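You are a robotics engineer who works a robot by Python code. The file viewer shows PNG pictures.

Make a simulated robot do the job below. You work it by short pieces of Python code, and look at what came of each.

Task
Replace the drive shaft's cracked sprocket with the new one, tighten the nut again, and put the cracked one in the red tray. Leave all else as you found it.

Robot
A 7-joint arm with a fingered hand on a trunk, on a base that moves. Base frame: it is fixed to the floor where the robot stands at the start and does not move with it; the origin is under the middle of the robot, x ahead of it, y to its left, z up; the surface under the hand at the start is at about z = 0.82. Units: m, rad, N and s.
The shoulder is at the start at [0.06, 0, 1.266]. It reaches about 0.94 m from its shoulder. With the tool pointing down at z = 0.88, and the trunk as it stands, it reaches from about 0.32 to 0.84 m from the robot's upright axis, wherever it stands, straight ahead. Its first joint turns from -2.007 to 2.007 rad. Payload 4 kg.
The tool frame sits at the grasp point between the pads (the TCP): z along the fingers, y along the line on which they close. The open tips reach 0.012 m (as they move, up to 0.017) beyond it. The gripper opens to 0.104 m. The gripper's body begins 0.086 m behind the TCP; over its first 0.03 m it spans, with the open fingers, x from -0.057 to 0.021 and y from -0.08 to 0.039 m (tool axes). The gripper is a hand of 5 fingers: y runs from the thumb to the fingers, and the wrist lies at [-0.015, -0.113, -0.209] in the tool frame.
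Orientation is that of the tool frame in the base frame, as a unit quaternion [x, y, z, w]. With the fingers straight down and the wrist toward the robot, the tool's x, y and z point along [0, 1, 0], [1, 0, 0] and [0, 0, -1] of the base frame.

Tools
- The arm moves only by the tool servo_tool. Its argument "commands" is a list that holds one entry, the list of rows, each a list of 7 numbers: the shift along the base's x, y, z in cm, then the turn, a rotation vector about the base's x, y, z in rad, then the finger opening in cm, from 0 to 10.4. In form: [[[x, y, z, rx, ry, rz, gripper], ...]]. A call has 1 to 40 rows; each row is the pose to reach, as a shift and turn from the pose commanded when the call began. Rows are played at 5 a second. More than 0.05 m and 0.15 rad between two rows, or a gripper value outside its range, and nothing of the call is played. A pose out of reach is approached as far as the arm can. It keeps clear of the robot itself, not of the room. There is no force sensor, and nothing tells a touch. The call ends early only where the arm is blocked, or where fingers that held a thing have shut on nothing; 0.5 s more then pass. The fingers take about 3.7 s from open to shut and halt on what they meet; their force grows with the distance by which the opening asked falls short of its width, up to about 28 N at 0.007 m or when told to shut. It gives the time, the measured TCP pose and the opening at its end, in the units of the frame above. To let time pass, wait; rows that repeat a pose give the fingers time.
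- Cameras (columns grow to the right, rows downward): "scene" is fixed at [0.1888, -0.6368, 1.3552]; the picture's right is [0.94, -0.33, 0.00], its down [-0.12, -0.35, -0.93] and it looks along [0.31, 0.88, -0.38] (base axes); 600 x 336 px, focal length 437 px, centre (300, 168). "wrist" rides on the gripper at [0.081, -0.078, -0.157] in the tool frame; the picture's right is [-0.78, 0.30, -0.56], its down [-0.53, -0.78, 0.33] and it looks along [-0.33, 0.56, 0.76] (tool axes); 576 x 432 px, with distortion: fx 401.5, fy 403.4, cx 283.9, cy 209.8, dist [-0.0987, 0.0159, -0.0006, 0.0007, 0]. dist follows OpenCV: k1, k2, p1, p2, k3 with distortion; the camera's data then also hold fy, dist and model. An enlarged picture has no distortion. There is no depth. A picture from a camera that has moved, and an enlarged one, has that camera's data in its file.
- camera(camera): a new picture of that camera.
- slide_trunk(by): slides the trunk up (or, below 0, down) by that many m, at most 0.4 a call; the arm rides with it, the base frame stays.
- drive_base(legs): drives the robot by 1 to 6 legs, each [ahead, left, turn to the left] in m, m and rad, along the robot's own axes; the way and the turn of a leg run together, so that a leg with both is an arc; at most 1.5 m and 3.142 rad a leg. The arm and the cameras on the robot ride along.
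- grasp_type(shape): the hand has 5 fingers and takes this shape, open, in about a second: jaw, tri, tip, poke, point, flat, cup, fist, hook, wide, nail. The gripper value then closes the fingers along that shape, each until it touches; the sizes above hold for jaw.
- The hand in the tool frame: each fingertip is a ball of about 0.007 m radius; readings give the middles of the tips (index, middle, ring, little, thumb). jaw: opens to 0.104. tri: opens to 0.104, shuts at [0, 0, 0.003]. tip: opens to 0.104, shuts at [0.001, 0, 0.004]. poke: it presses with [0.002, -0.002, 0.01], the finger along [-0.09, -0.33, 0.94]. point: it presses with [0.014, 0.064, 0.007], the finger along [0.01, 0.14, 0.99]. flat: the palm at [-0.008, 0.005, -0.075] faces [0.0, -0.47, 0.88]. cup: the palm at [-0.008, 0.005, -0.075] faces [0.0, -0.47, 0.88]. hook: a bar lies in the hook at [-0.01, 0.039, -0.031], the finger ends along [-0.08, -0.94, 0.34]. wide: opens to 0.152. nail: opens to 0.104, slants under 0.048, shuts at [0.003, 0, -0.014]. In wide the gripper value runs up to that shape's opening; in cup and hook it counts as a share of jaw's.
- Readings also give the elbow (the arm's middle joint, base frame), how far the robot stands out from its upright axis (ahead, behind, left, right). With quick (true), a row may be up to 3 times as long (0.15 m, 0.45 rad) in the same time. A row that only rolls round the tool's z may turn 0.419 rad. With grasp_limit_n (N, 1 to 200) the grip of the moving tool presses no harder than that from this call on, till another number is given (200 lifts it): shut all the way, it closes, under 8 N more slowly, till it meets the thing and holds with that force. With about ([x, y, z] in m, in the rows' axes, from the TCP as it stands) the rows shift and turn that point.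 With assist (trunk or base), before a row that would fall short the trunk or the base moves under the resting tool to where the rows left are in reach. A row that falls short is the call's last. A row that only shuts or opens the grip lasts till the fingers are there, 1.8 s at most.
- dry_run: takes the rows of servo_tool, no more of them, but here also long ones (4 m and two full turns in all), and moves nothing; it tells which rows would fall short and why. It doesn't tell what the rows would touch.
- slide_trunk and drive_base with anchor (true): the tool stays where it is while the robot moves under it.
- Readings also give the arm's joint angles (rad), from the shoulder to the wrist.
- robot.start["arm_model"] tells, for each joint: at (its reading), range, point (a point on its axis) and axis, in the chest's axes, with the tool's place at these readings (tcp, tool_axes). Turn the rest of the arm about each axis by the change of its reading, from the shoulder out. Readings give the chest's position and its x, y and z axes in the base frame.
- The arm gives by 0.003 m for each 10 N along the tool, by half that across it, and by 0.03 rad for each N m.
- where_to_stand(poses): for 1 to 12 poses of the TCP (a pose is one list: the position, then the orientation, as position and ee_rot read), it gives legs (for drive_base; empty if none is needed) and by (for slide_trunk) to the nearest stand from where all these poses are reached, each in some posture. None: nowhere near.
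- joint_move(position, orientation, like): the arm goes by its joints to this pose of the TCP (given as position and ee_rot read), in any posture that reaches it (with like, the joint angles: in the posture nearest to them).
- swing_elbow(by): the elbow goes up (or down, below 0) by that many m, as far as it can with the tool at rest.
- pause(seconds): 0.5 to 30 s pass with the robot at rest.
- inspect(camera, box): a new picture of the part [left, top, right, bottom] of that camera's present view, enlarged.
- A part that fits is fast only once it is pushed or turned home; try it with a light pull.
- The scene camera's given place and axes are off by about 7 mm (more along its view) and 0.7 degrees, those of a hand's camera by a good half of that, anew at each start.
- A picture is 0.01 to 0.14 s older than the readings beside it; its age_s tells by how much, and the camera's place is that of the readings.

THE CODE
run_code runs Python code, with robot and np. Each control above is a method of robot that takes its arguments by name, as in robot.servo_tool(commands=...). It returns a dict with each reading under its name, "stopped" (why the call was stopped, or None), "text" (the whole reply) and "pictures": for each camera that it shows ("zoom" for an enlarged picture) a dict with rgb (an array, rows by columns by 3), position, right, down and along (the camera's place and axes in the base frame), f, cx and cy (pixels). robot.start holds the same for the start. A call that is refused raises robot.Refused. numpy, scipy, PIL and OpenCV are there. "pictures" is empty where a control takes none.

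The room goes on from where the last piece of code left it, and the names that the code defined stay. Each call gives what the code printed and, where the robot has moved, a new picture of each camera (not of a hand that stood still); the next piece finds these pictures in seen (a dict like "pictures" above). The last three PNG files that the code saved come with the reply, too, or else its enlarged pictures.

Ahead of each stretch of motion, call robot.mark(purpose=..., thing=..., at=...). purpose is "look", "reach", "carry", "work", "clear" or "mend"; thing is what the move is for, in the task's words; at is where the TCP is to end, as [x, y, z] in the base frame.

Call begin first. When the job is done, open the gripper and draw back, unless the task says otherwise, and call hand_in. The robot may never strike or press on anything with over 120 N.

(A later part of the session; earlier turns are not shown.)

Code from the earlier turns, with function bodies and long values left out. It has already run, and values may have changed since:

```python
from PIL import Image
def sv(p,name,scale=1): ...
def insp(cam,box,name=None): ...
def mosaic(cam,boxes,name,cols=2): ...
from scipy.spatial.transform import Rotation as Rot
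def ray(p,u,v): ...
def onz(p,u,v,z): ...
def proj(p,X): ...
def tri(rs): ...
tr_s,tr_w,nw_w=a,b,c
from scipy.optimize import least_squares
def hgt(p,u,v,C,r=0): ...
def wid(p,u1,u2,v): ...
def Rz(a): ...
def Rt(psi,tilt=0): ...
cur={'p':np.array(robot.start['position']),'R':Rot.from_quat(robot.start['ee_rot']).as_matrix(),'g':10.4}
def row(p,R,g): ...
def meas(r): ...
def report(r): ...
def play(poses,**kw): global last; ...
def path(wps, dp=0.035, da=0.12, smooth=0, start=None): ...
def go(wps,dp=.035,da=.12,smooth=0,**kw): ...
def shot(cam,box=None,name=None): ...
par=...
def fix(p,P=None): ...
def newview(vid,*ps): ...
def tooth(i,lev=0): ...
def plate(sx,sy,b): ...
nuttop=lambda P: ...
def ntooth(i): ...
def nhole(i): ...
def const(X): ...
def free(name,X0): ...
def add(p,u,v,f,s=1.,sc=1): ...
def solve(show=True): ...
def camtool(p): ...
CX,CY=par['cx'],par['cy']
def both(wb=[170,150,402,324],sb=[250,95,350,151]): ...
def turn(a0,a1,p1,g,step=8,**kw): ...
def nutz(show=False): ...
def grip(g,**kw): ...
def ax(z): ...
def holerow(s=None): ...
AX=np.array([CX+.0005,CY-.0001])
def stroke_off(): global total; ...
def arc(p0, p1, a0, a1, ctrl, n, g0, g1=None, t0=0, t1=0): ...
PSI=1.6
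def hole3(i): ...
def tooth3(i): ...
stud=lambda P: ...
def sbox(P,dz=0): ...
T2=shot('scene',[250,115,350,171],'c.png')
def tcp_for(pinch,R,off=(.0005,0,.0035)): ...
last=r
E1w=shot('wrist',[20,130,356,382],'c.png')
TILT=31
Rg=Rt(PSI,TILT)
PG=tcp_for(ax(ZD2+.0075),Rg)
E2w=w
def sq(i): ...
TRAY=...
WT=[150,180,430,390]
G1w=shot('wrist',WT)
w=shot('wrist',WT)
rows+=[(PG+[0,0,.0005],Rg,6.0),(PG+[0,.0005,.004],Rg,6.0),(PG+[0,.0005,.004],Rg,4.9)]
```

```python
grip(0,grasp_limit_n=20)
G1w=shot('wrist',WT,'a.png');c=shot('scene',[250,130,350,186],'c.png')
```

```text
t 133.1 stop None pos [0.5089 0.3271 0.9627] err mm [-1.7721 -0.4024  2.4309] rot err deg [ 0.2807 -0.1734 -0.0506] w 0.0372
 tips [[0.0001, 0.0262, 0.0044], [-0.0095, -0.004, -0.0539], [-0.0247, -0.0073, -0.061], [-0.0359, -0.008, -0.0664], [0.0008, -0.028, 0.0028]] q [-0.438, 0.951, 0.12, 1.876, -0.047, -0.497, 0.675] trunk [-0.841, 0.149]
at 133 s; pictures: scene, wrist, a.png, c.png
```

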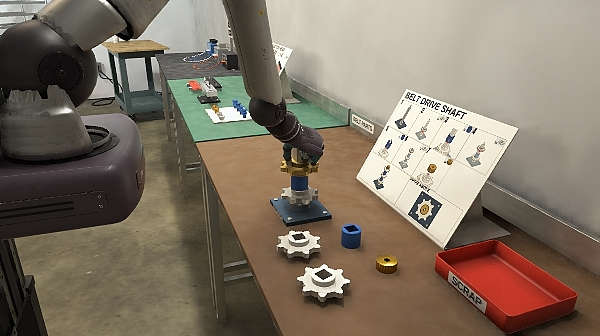

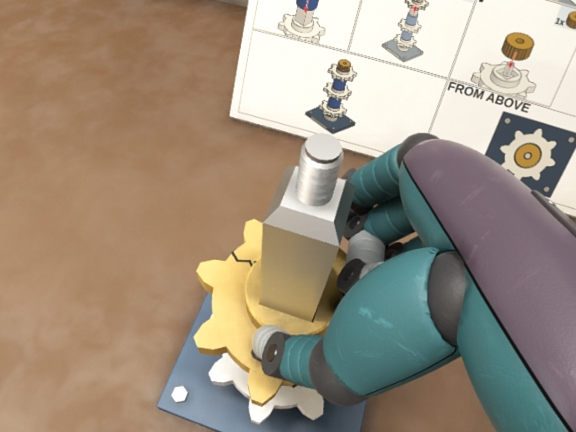

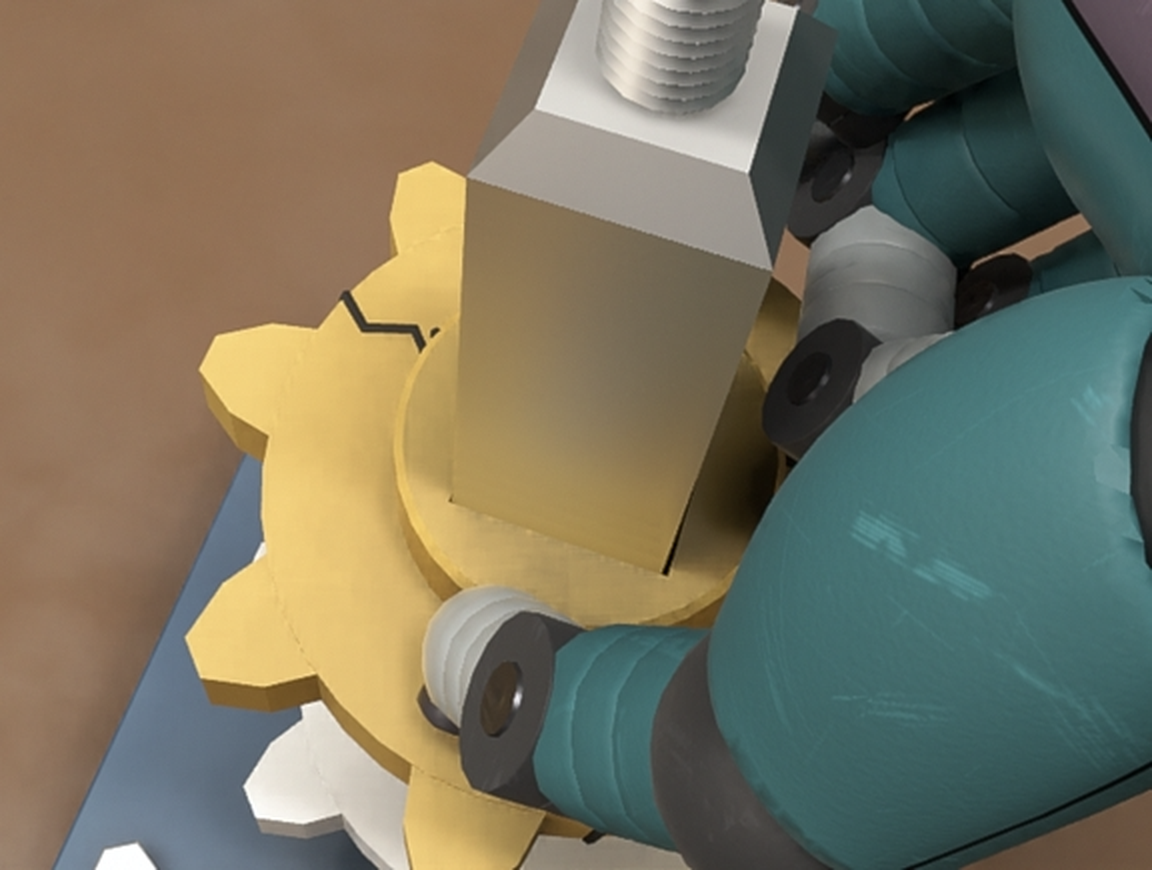

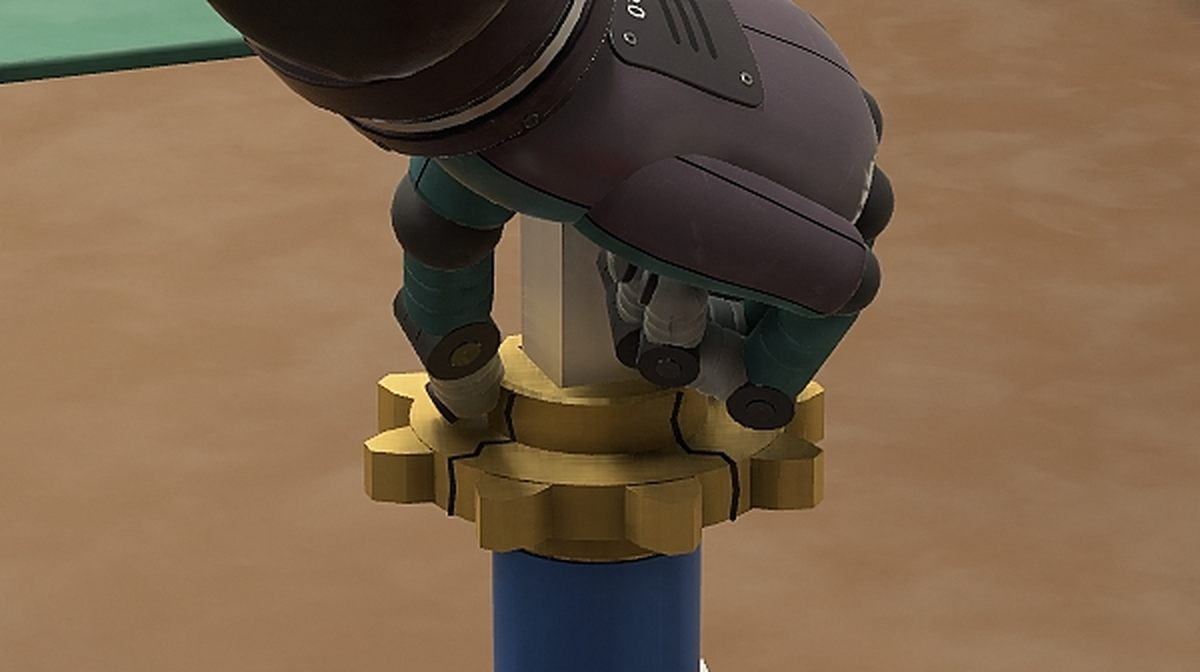

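```python
robot.mark(purpose='carry',thing='cracked sprocket',at=[TRAY[0],TRAY[1],.86])
PG2=cur['p'].copy()
def up(z,p=None):
    p=(cur['p'] if p is None else np.array(p)).copy();p[2]=z;return p
r=go([(up(.972),None,None,.004),(up(1.074),None,None,.008)])
w=shot('wrist',WT,'a.png');s=shot('scene',[250,100,350,156],'b.png')
```

```text
t 136.8 stop None pos [0.5107 0.3275 1.0745] err mm [ 0.0279 -0.0024  0.5   ] rot err deg [ 0.2585 -0.1519 -0.1297] w 0.0371
 tips [[0.0004, 0.0259, 0.0046], [-0.0085, -0.0017, -0.0597], [-0.0253, -0.0038, -0.0652], [-0.0372, -0.0048, -0.072], [0.0003, -0.0269, 0.003]] q [-0.414, 0.642, 0.152, 1.944, -0.023, -0.255, 0.681] trunk [-0.841, 0.149]
at 137 s; pictures: scene, wrist, a.png, b.png
```

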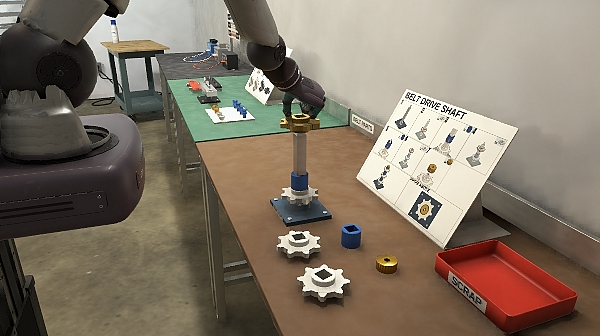

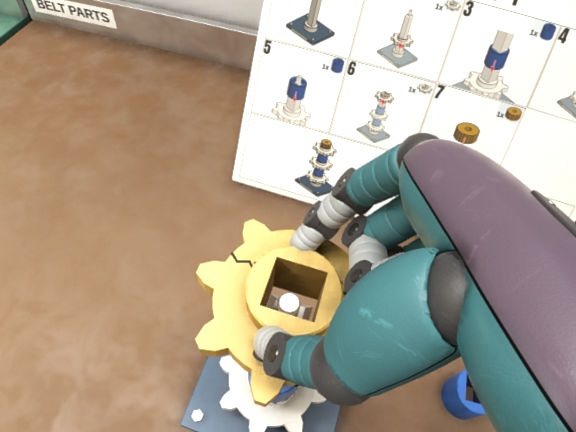

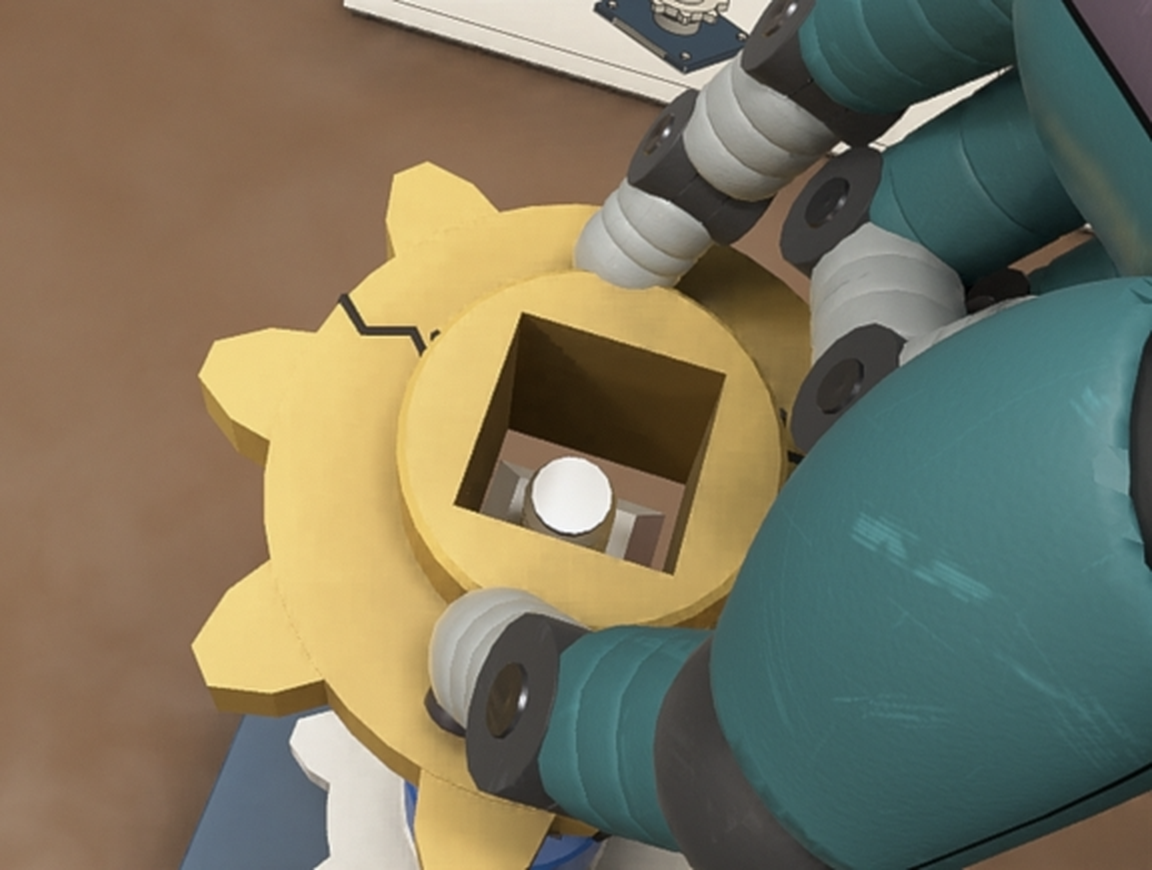

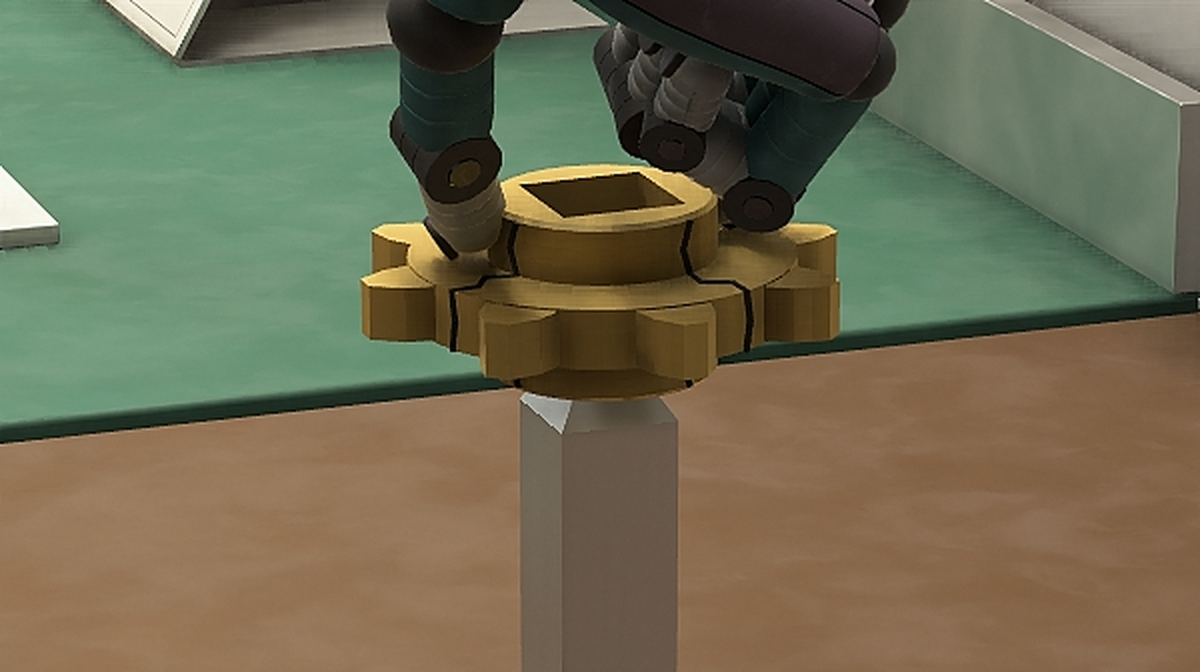

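```python
REF1=(w,s,dict(cur))
PT=np.array([TRAY[0]-.002,TRAY[1]+.005,.8575])
rows=path([(up(1.102),None,None,.014)])
p0=rows[-1][0];p1=PT+[0,0,.012]
rr=arc(p0,p1,PSI,-20,[p0+[.06,-.15,.05],p1+[-.005,.005,.24]],19,0,0,TILT,TILT)
print(np.array([q[0] for q in rr])[::2])
rows+=rr+path([(PT,None,None)],dp=.005,start=rr[-1])
d=robot.dry_run(commands=[[row(*q) for q in rows]]);print(d['text'])
if 'every row' in d['text']:
    r=play(rows)
    w=shot('wrist',WT,'a.png');s=shot('scene',[420,215,590,325],'b.png')
```

```text
[[ 0.5165  0.3135  1.1063]
 [ 0.5354  0.2729  1.1152]
 [ 0.565   0.2168  1.1204]
 [ 0.6038  0.1494  1.117 ]
 [ 0.6478  0.0783  1.1008]
 [ 0.6905  0.0123  1.07  ]
 [ 0.7259 -0.0404  1.0253]
 [ 0.75   -0.0752  0.9713]
 [ 0.7622 -0.0923  0.9158]
 [ 0.7657 -0.0969  0.8695]]
every row is in reach
fingertips at the last pose, as now bent (base frame): [[0.79, -0.103, 0.855], [0.749, -0.132, 0.904], [0.742, -0.147, 0.901], [0.736, -0.159, 0.9], [0.739, -0.086, 0.856]]
t 141.8 stop None pos [ 0.7648 -0.0983  0.861 ] err mm [-0.8941 -1.4137  3.5   ] rot err deg [ 0.0503 -0.0879 -0.1315] w 0.0371
 tips [[0.0004, 0.0259, 0.0046], [-0.0085, -0.0017, -0.0597], [-0.0253, -0.0038, -0.0652], [-0.0372, -0.0048, -0.072], [0.0024, -0.0264, 0.003]] q [0.667, 1.637, 0.824, 0.941, -0.623, 0.145, 0.218] trunk [-0.841, 0.149]
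at 142 s; pictures: scene, wrist, a.png, b.png
```

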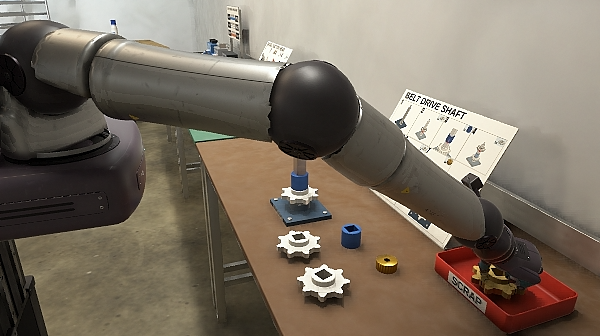

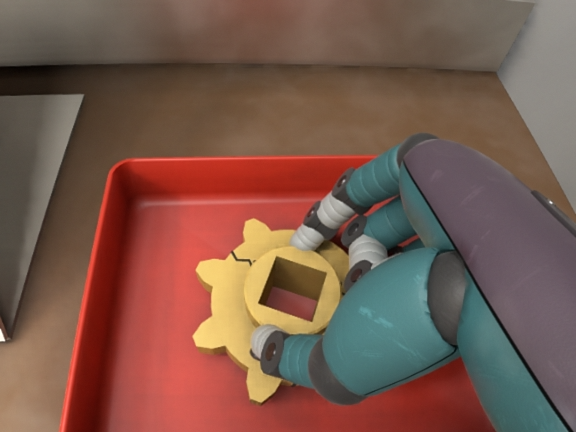

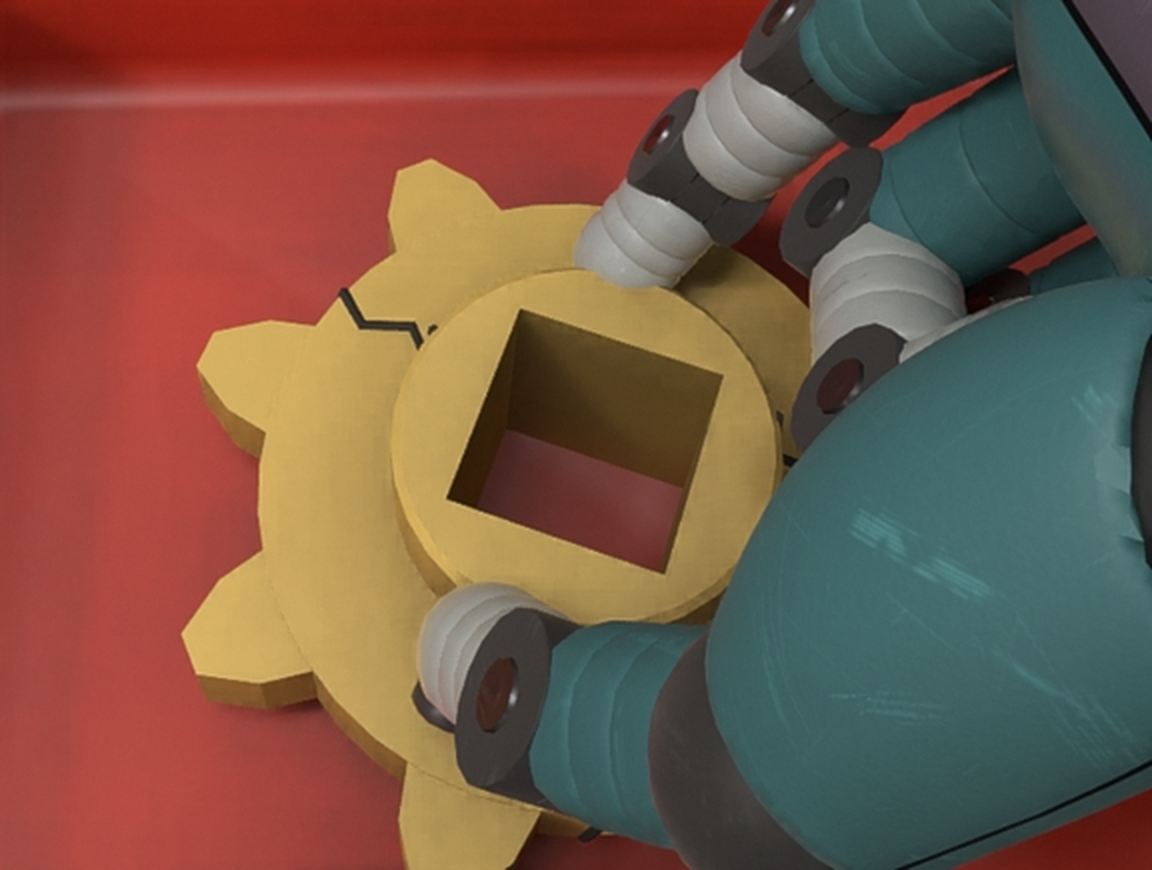

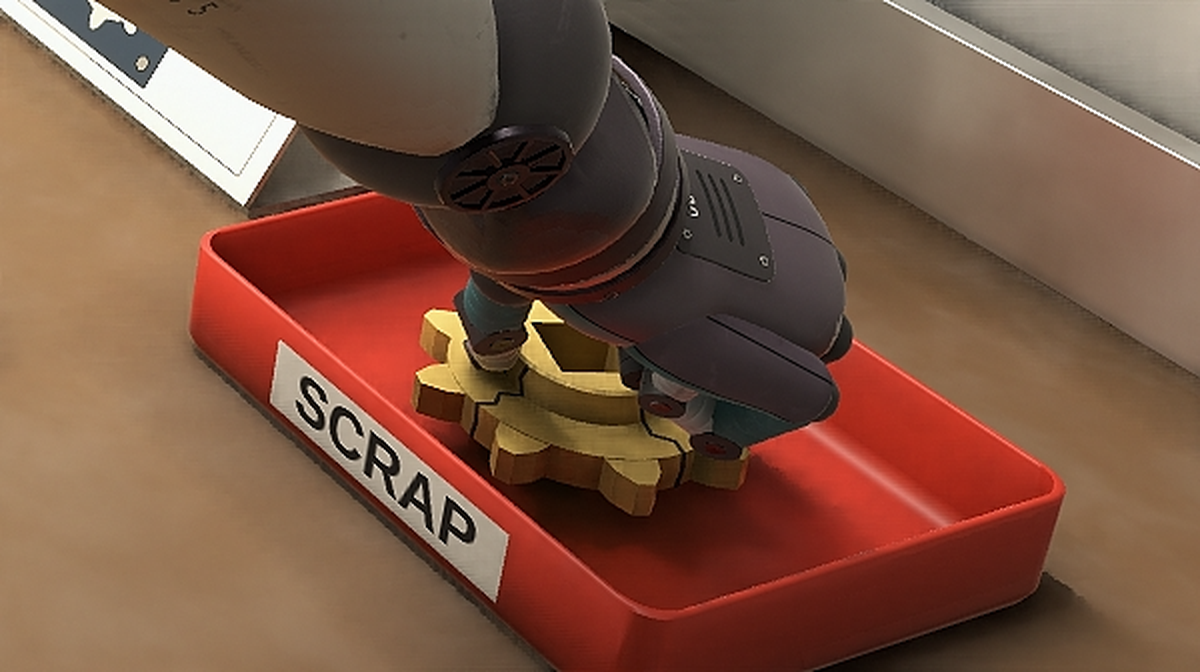

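```python
robot.mark(purpose='clear',thing='cracked sprocket',at=list(PT+[0,0,.04]))
r=play([(up(.8605),cur['R'],0),(up(.8605),cur['R'],5.6)])
NY=np.degrees(par['nyaw']);PNW=np.array([par['nx']+.0018,par['ny']-.0019,par['nz']-par['hub']+.0105]);print(NY,PNW)
robot.mark(purpose='reach',thing='new sprocket',at=list(PNW))
rows=path([(up(.885),None,None)],dp=.013)
p0=rows[-1][0];p1=PNW+[0,0,.016]
rows+=arc(p0,p1,-20,NY,[p0+[-.02,0,.09],p1+[.02,0,.10]],14,5.6,5.6,TILT,TILT)
r=play(rows)
w=shot('wrist',WT,'a.png');s=shot('scene',sbox(PNW,-.01),'b.png')
print(proj(fix(w),[nhole(i)(par) for i in (1,3,5,7)])*2)
```

```text
t 144.1 stop None pos [ 0.7645 -0.0974  0.8606] err mm [-1.1941 -0.5137  0.1   ] rot err deg [ 0.0503 -0.0879 -0.1315] w 0.0578
 tips [[-0.0001, 0.0349, 0.0037], [-0.0087, -0.0039, -0.0475], [-0.0246, -0.0068, -0.0545], [-0.0366, -0.0082, -0.0617], [0.0001, -0.0358, 0.0021]] q [0.663, 1.63, 0.815, 0.946, -0.62, 0.14, 0.227] trunk [-0.841, 0.149]
21.205505211852255 [0.4502 0.004  0.8541]
t 147.9 stop None pos [0.4493 0.004  0.8714] err mm [-0.8583  0.0218  1.2685] rot err deg [ 0.1031  0.037  -0.2355] w 0.0578
 tips [[-0.0001, 0.0349, 0.0037], [-0.0087, -0.0039, -0.0475], [-0.0246, -0.0068, -0.0545], [-0.0361, -0.0092, -0.0608], [0.0001, -0.0358, 0.0021]] q [1.26, 1.614, 0.906, 1.857, -0.929, 0.246, -0.298] trunk [-0.841, 0.149]
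[[493.3584 360.0144]
 [425.4445 540.1081]
 [626.6872 608.0649]
 [681.666  420.6296]]
at 148 s; pictures: scene, wrist, a.png, b.png
```

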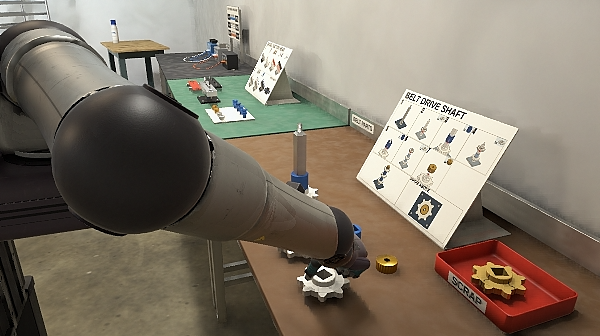

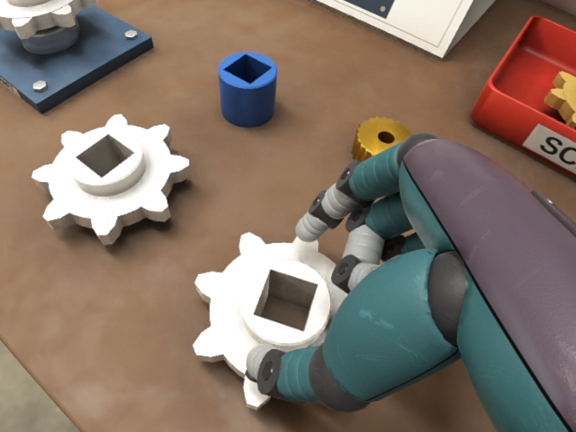

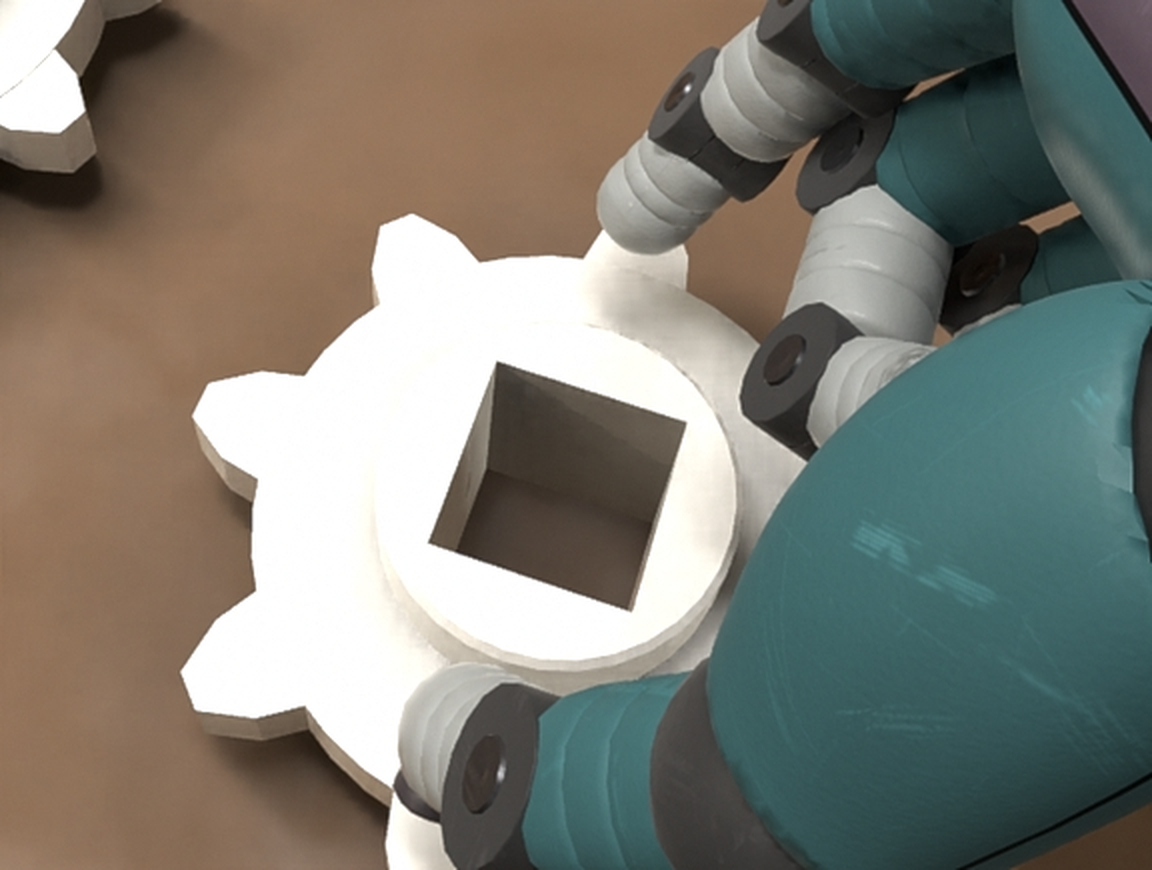

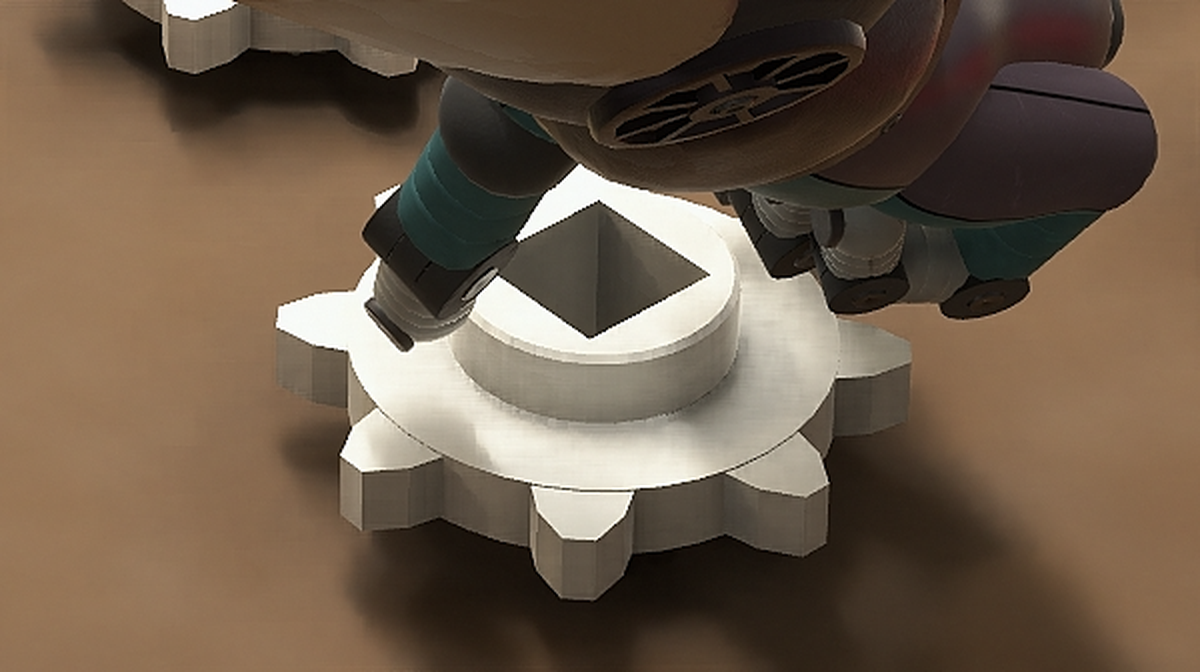

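```python
def mpt(k,L=.0363):
    t,i=k;a=i*np.pi/4
    r,z={'h':(par['rh'],0),'t':(par['rt'],-par['hub']),'b':(par['rh'],-L),'u':(par['rt'],-L+par['hub'])}[t]
    return np.array([r*np.cos(a),r*np.sin(a),z])
def fitpart(views,c0,yaw0,level=False,L=.0363,z=None):
    def res(x):
        R=Rot.from_rotvec([x[3],x[4],0]).as_matrix()@Rz(np.degrees(x[5]));o=[]
        for p,pts in views:
            q=fix(p)
            for k,(u,v) in pts.items(): o+=list(proj(q,x[:3]+R@mpt(k,L))[0]-[(u+.5)/2-.5,(v+.5)/2-.5])
        if level:o+=[x[3]*1e4,x[4]*1e4]
        if z is not None:o+=[(x[2]-z)*1e5]
        return o
    so=least_squares(res,list(c0)+[0,0,np.radians(yaw0)],x_scale=.001);x=so.x
    R=Rot.from_rotvec([x[3],x[4],0]).as_matrix()
    p=views[0][0]
    print('top',x[:3],'bottom',x[:3]+R@[0,0,-L],'tilt,yaw deg',np.degrees(x[3:]),'rms',np.sqrt(np.mean(so.fun**2)).round(2),'in tool mm',1000*p['tR'].T@(x[:3]-p['tp']))
    return x
x=fitpart([(REF1[0],{('h',1):(522,312),('h',3):(453,504),('h',5):(674,575),('h',7):(726,375),('t',1):(411,168),('t',2):(207,358),('t',3):(199,666),('b',1):(509,428),('b',7):(686,485)})],[CX,CY,1.074],1.6)
x=fitpart([(w,{('h',1):(497,362),('h',3):(428,542),('h',5):(632,611),('h',7):(686,422),('t',1):(397,220),('t',2):(200,400),('t',3):(189,692),('b',1):(488,469),('b',7):(652,525)})],[.448,.006,.856],21,True)
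print('pinch',w['tp']+w['tR']@[0,0,.0035])
```

```text
top [0.51   0.3283 1.0746] bottom [0.5105 0.3283 1.0383] tilt,yaw deg [ 0.0436 -0.7944  2.4127] rms 0.42 in tool mm [ 0.74   -0.6801  0.3259]
top [0.4482 0.0052 0.8571] bottom [0.4482 0.0052 0.8208] tilt,yaw deg [-0.     -0.     21.2246] rms 0.27 in tool mm [-6.0746 -0.5939 13.034 ]
pinch [0.4487 0.0057 0.8684]
at 148 s; pictures: none, as the robot has not moved
```

```python
pg=np.array([PNW[0]-.0002,PNW[1]-.0004,.8548]);R=cur['R']
r=play([(up(.865,pg),R,5.2),(up(.860,pg),R,4.9),(up(.857,pg),R,4.9),(pg,R,4.9)])
grip(0,grasp_limit_n=20)
w=shot('wrist',WT,'a.png');s=shot('scene',sbox(PNW,-.01),'b.png')
```

```text
t 149.2 stop None pos [0.4478 0.0031 0.8555] err mm [-2.1583 -0.4782  0.7   ] rot err deg [ 0.1031  0.037  -0.2355] w 0.0497
 tips [[-0.0001, 0.0324, 0.0039], [-0.0087, -0.0039, -0.0475], [-0.0246, -0.0068, -0.0545], [-0.0369, -0.0073, -0.0622], [0.0008, -0.0331, 0.0032]] q [1.258, 1.651, 0.892, 1.829, -0.935, 0.246, -0.321] trunk [-0.841, 0.149]
t 150.9 stop None pos [0.4476 0.0033 0.8551] err mm [-2.3583 -0.2782  0.3   ] rot err deg [ 0.1031  0.037  -0.2355] w 0.0387
 tips [[0.0014, 0.0269, 0.004], [-0.0086, -0.0046, -0.0557], [-0.0245, -0.007, -0.0617], [-0.0361, -0.0079, -0.0681], [0.0005, -0.027, 0.0035]] q [1.258, 1.651, 0.89, 1.829, -0.935, 0.244, -0.321] trunk [-0.841, 0.149]
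at 151 s; pictures: scene, wrist, a.png, b.png
```

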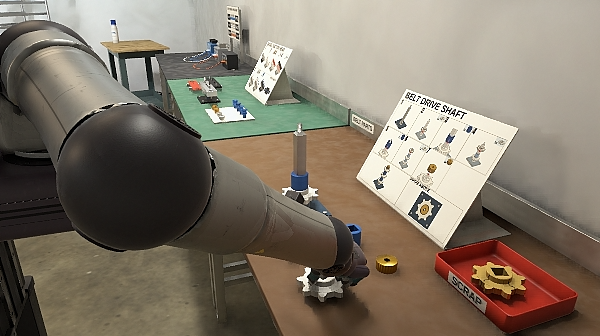

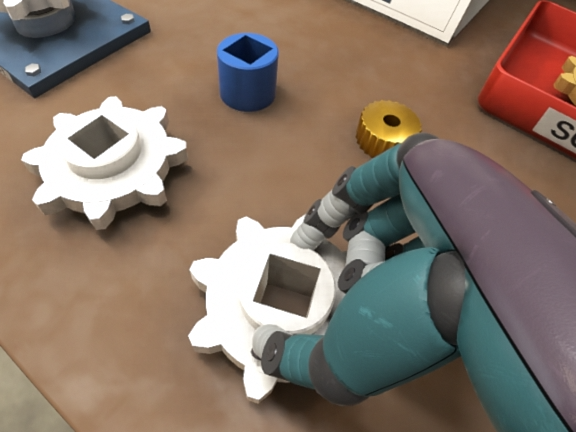

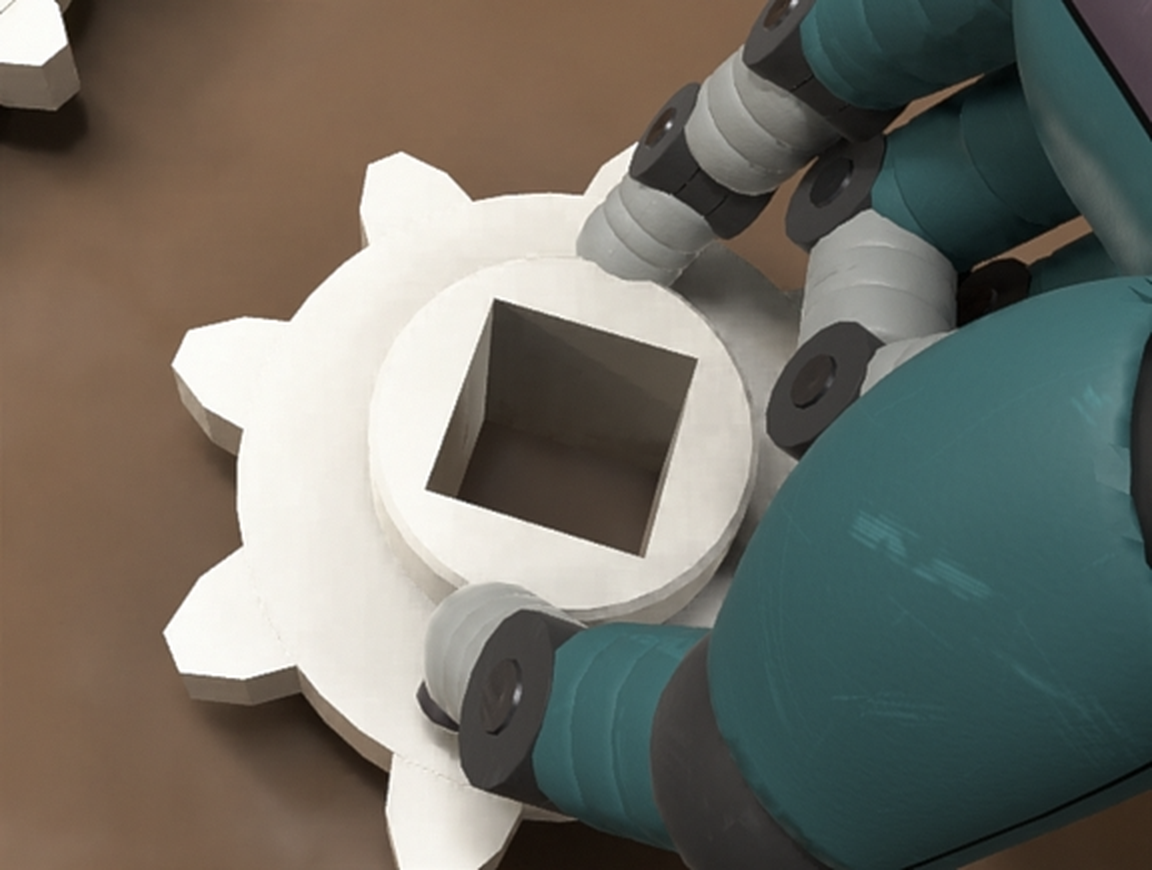

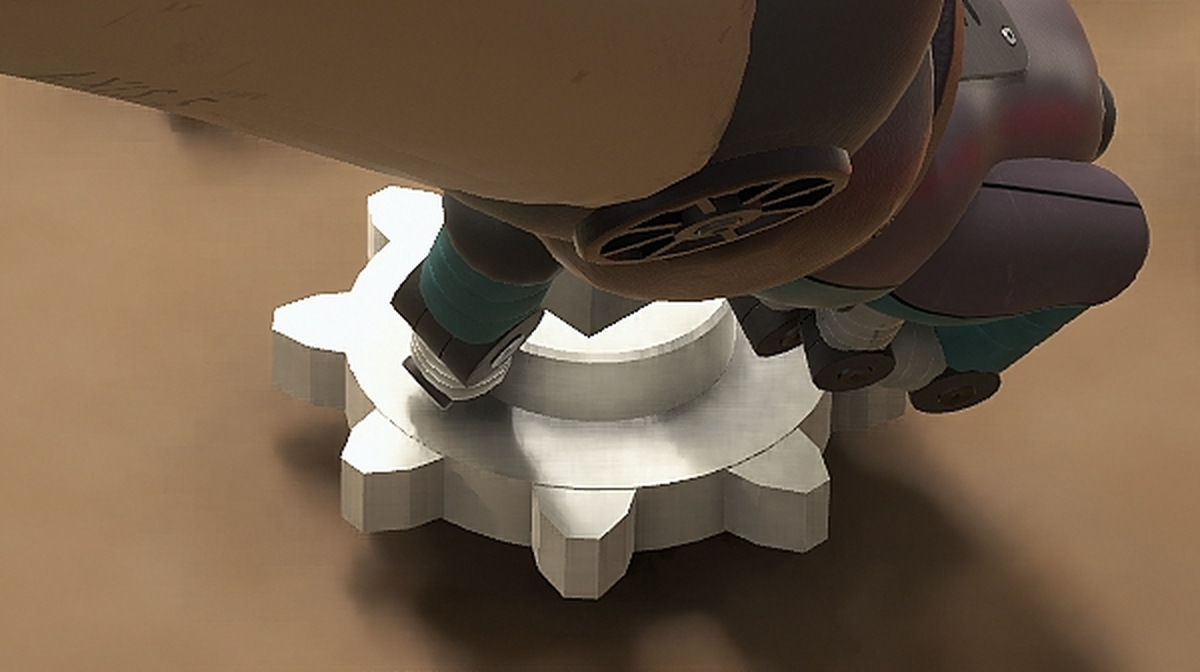

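```python
x=fitpart([(w,{('h',1):(495,298),('h',3):(425,488),('h',5):(643,558),('h',7):(698,360),('t',1):(385,159),('t',2):(180,347),('t',3):(172,653),('b',1):(485,420)})],[.448,.006,.856],21,True)
inh=w['tR'].T@(x[:3]-w['tp']); dyaw=np.degrees(x[5])-NY
CX,CY=par['cx'],par['cy'];SY=1.65
psi=SY-dyaw;R1=Rt(psi,TILT)
p1=np.array([CX+.0007,CY,1.104])-R1@inh;print(psi,p1)
robot.mark(purpose='carry',thing='new sprocket',at=[p1[0],p1[1],.961])
rows=path([(up(.862),None,None,.007),(up(.878),None,None,.016)])
p0=rows[-1][0]
rr=arc(p0,p1,NY,psi,[p0+[0,0,.24],p1+[-.015,-.09,.06]],17,0,0,TILT,TILT)
print([(round(float(np.hypot(*(q[0][:2]-AX))),3),round(float(q[0][2]),3)) for q in rr])
r=play(rows+rr)
w=shot('wrist',WT,'a.png');s=shot('scene',[250,92,350,148],'b.png')
```

```text
top [0.4469 0.007  0.8562] bottom [0.4469 0.007  0.8199] tilt,yaw deg [-0.    -0.    22.179] rms 0.36 in tool mm [3.7119 0.6496 0.9641]
0.6765542752423293 [0.51   0.3258 1.1029]
[(0.33, 0.902), (0.327, 0.931), (0.32, 0.962), (0.309, 0.993), (0.292, 1.023), (0.271, 1.051), (0.246, 1.075), (0.217, 1.095), (0.186, 1.11), (0.154, 1.12), (0.123, 1.125), (0.094, 1.127), (0.068, 1.125), (0.045, 1.121), (0.027, 1.115), (0.013, 1.109), (0.003, 1.103)]
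t 156.1 stop None pos [0.5091 0.3262 1.1019] err mm [-0.9359  0.4114 -1.0147] rot err deg [-0.0753 -0.3863 -0.1949] w 0.0371
 tips [[0.0003, 0.0255, 0.0036], [-0.0094, -0.0018, -0.0585], [-0.0246, -0.0043, -0.066], [-0.0369, -0.006, -0.0714], [0.0014, -0.0275, 0.0031]] q [-0.375, 0.569, 0.206, 1.957, 0.176, -0.199, 0.489] trunk [-0.841, 0.149]
at 156 s; pictures: scene, wrist, a.png, b.png
```

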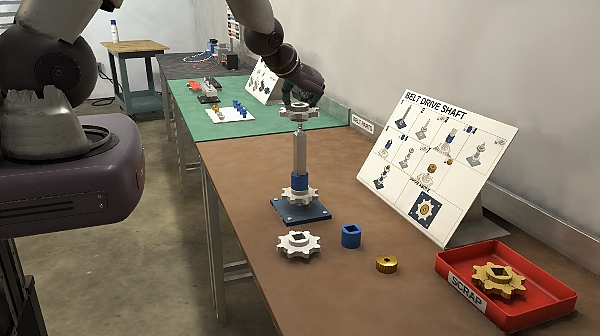

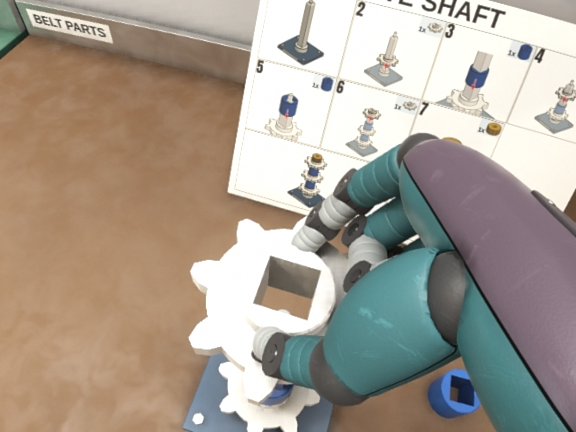

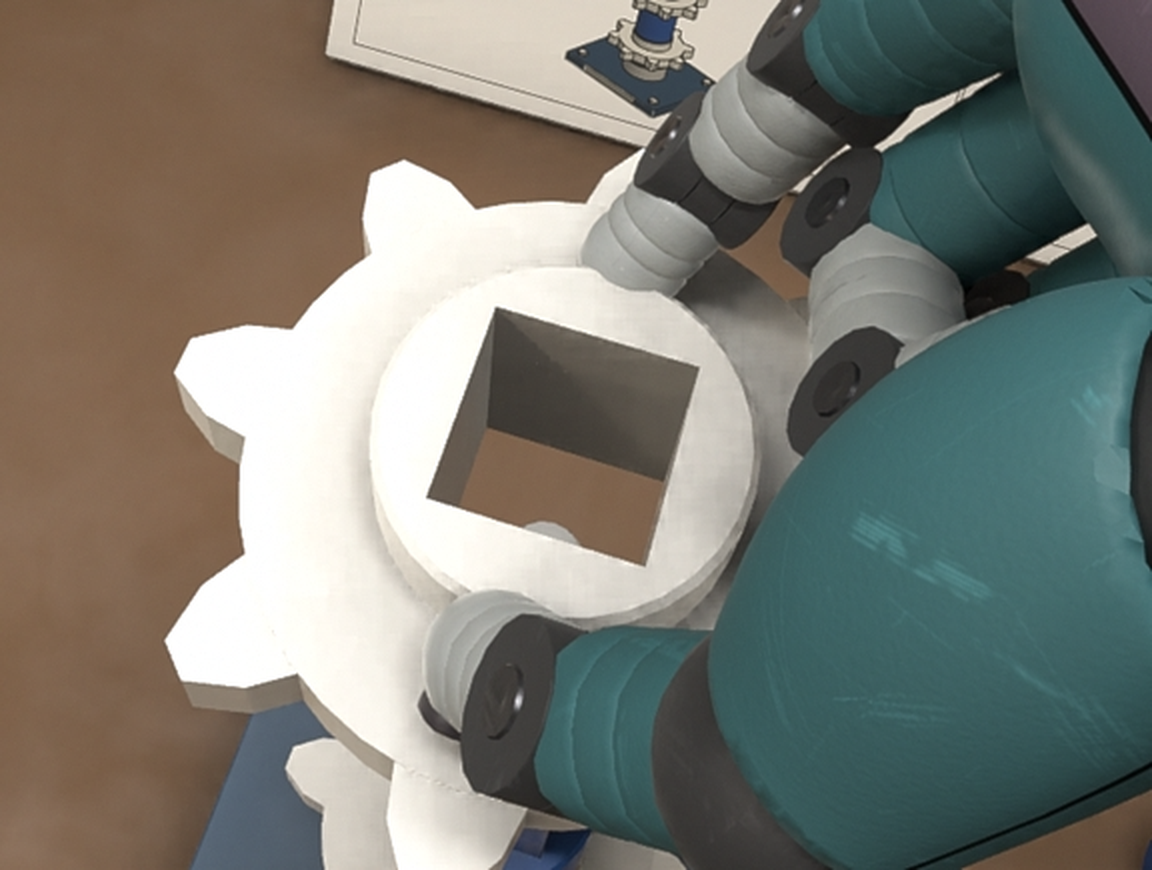

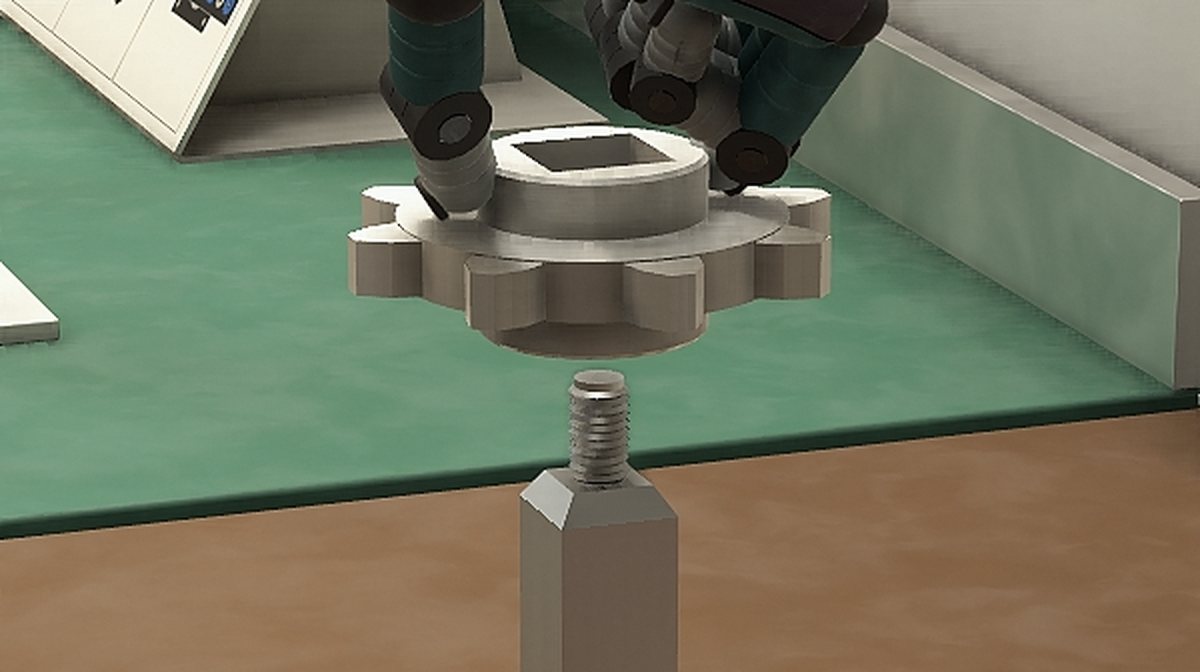

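```python
wp={('h',1):(496,307),('h',3):(426,497),('h',5):(645,567),('h',7):(699,368),('t',1):(387,167),('t',2):(182,356),('t',3):(173,662),('b',1):(487,426),('b',7):(663,482)}
sp={('h',1):(629,134),('h',3):(510,144),('h',5):(554,171),('h',7):(675,160),('t',5):(481,274),('t',6):(687,274),('t',4):(352,237)}
x=fitpart([(w,wp)],[CX,CY,1.1],1.6)
x=fitpart([(w,wp),(s,sp)],[CX,CY,1.1],1.6)
print(proj(fix(w),stud(par))*2,proj(fix(s),stud(par))*2)
```

```text
top [0.5078 0.3275 1.1031] bottom [0.5081 0.3271 1.0668] tilt,yaw deg [-0.6043 -0.4675  1.5856] rms 0.38 in tool mm [ 1.71   -1.2614 -0.4009]
top [0.5078 0.3275 1.1033] bottom [0.508 0.327 1.067] tilt,yaw deg [-0.7708 -0.2637  1.6668] rms 0.54 in tool mm [ 1.824  -1.2372 -0.5749]
[[530.4768 547.0295]] [[598.1215 377.0598]]
at 156 s; pictures: none, as the robot has not moved
```

```python
R1=Rot.from_rotvec(np.radians([.4,.2,0])).as_matrix()@cur['R']
r=go([(up(1.071)+[.0014,0,0],R1,None)],dp=.009)
w=shot('wrist',WT,'a.png');s=shot('scene',[250,100,350,156],'b.png')
print(proj(fix(w),stud(par))*2)
```

```text
t 157.4 stop None pos [0.508  0.325  1.0727] err mm [-3.4359 -0.7886  1.7   ] rot err deg [-0.0453  0.0069 -0.1992] w 0.0371
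 tips [[0.0003, 0.0255, 0.0036], [-0.0094, -0.0018, -0.0585], [-0.0246, -0.0043, -0.066], [-0.0369, -0.006, -0.0714], [0.0014, -0.0275, 0.0031]] q [-0.363, 0.651, 0.215, 1.957, 0.112, -0.276, 0.538] trunk [-0.841, 0.149]
[[565.0896 456.5784]]
at 157 s; pictures: scene, wrist, a.png, b.png
```

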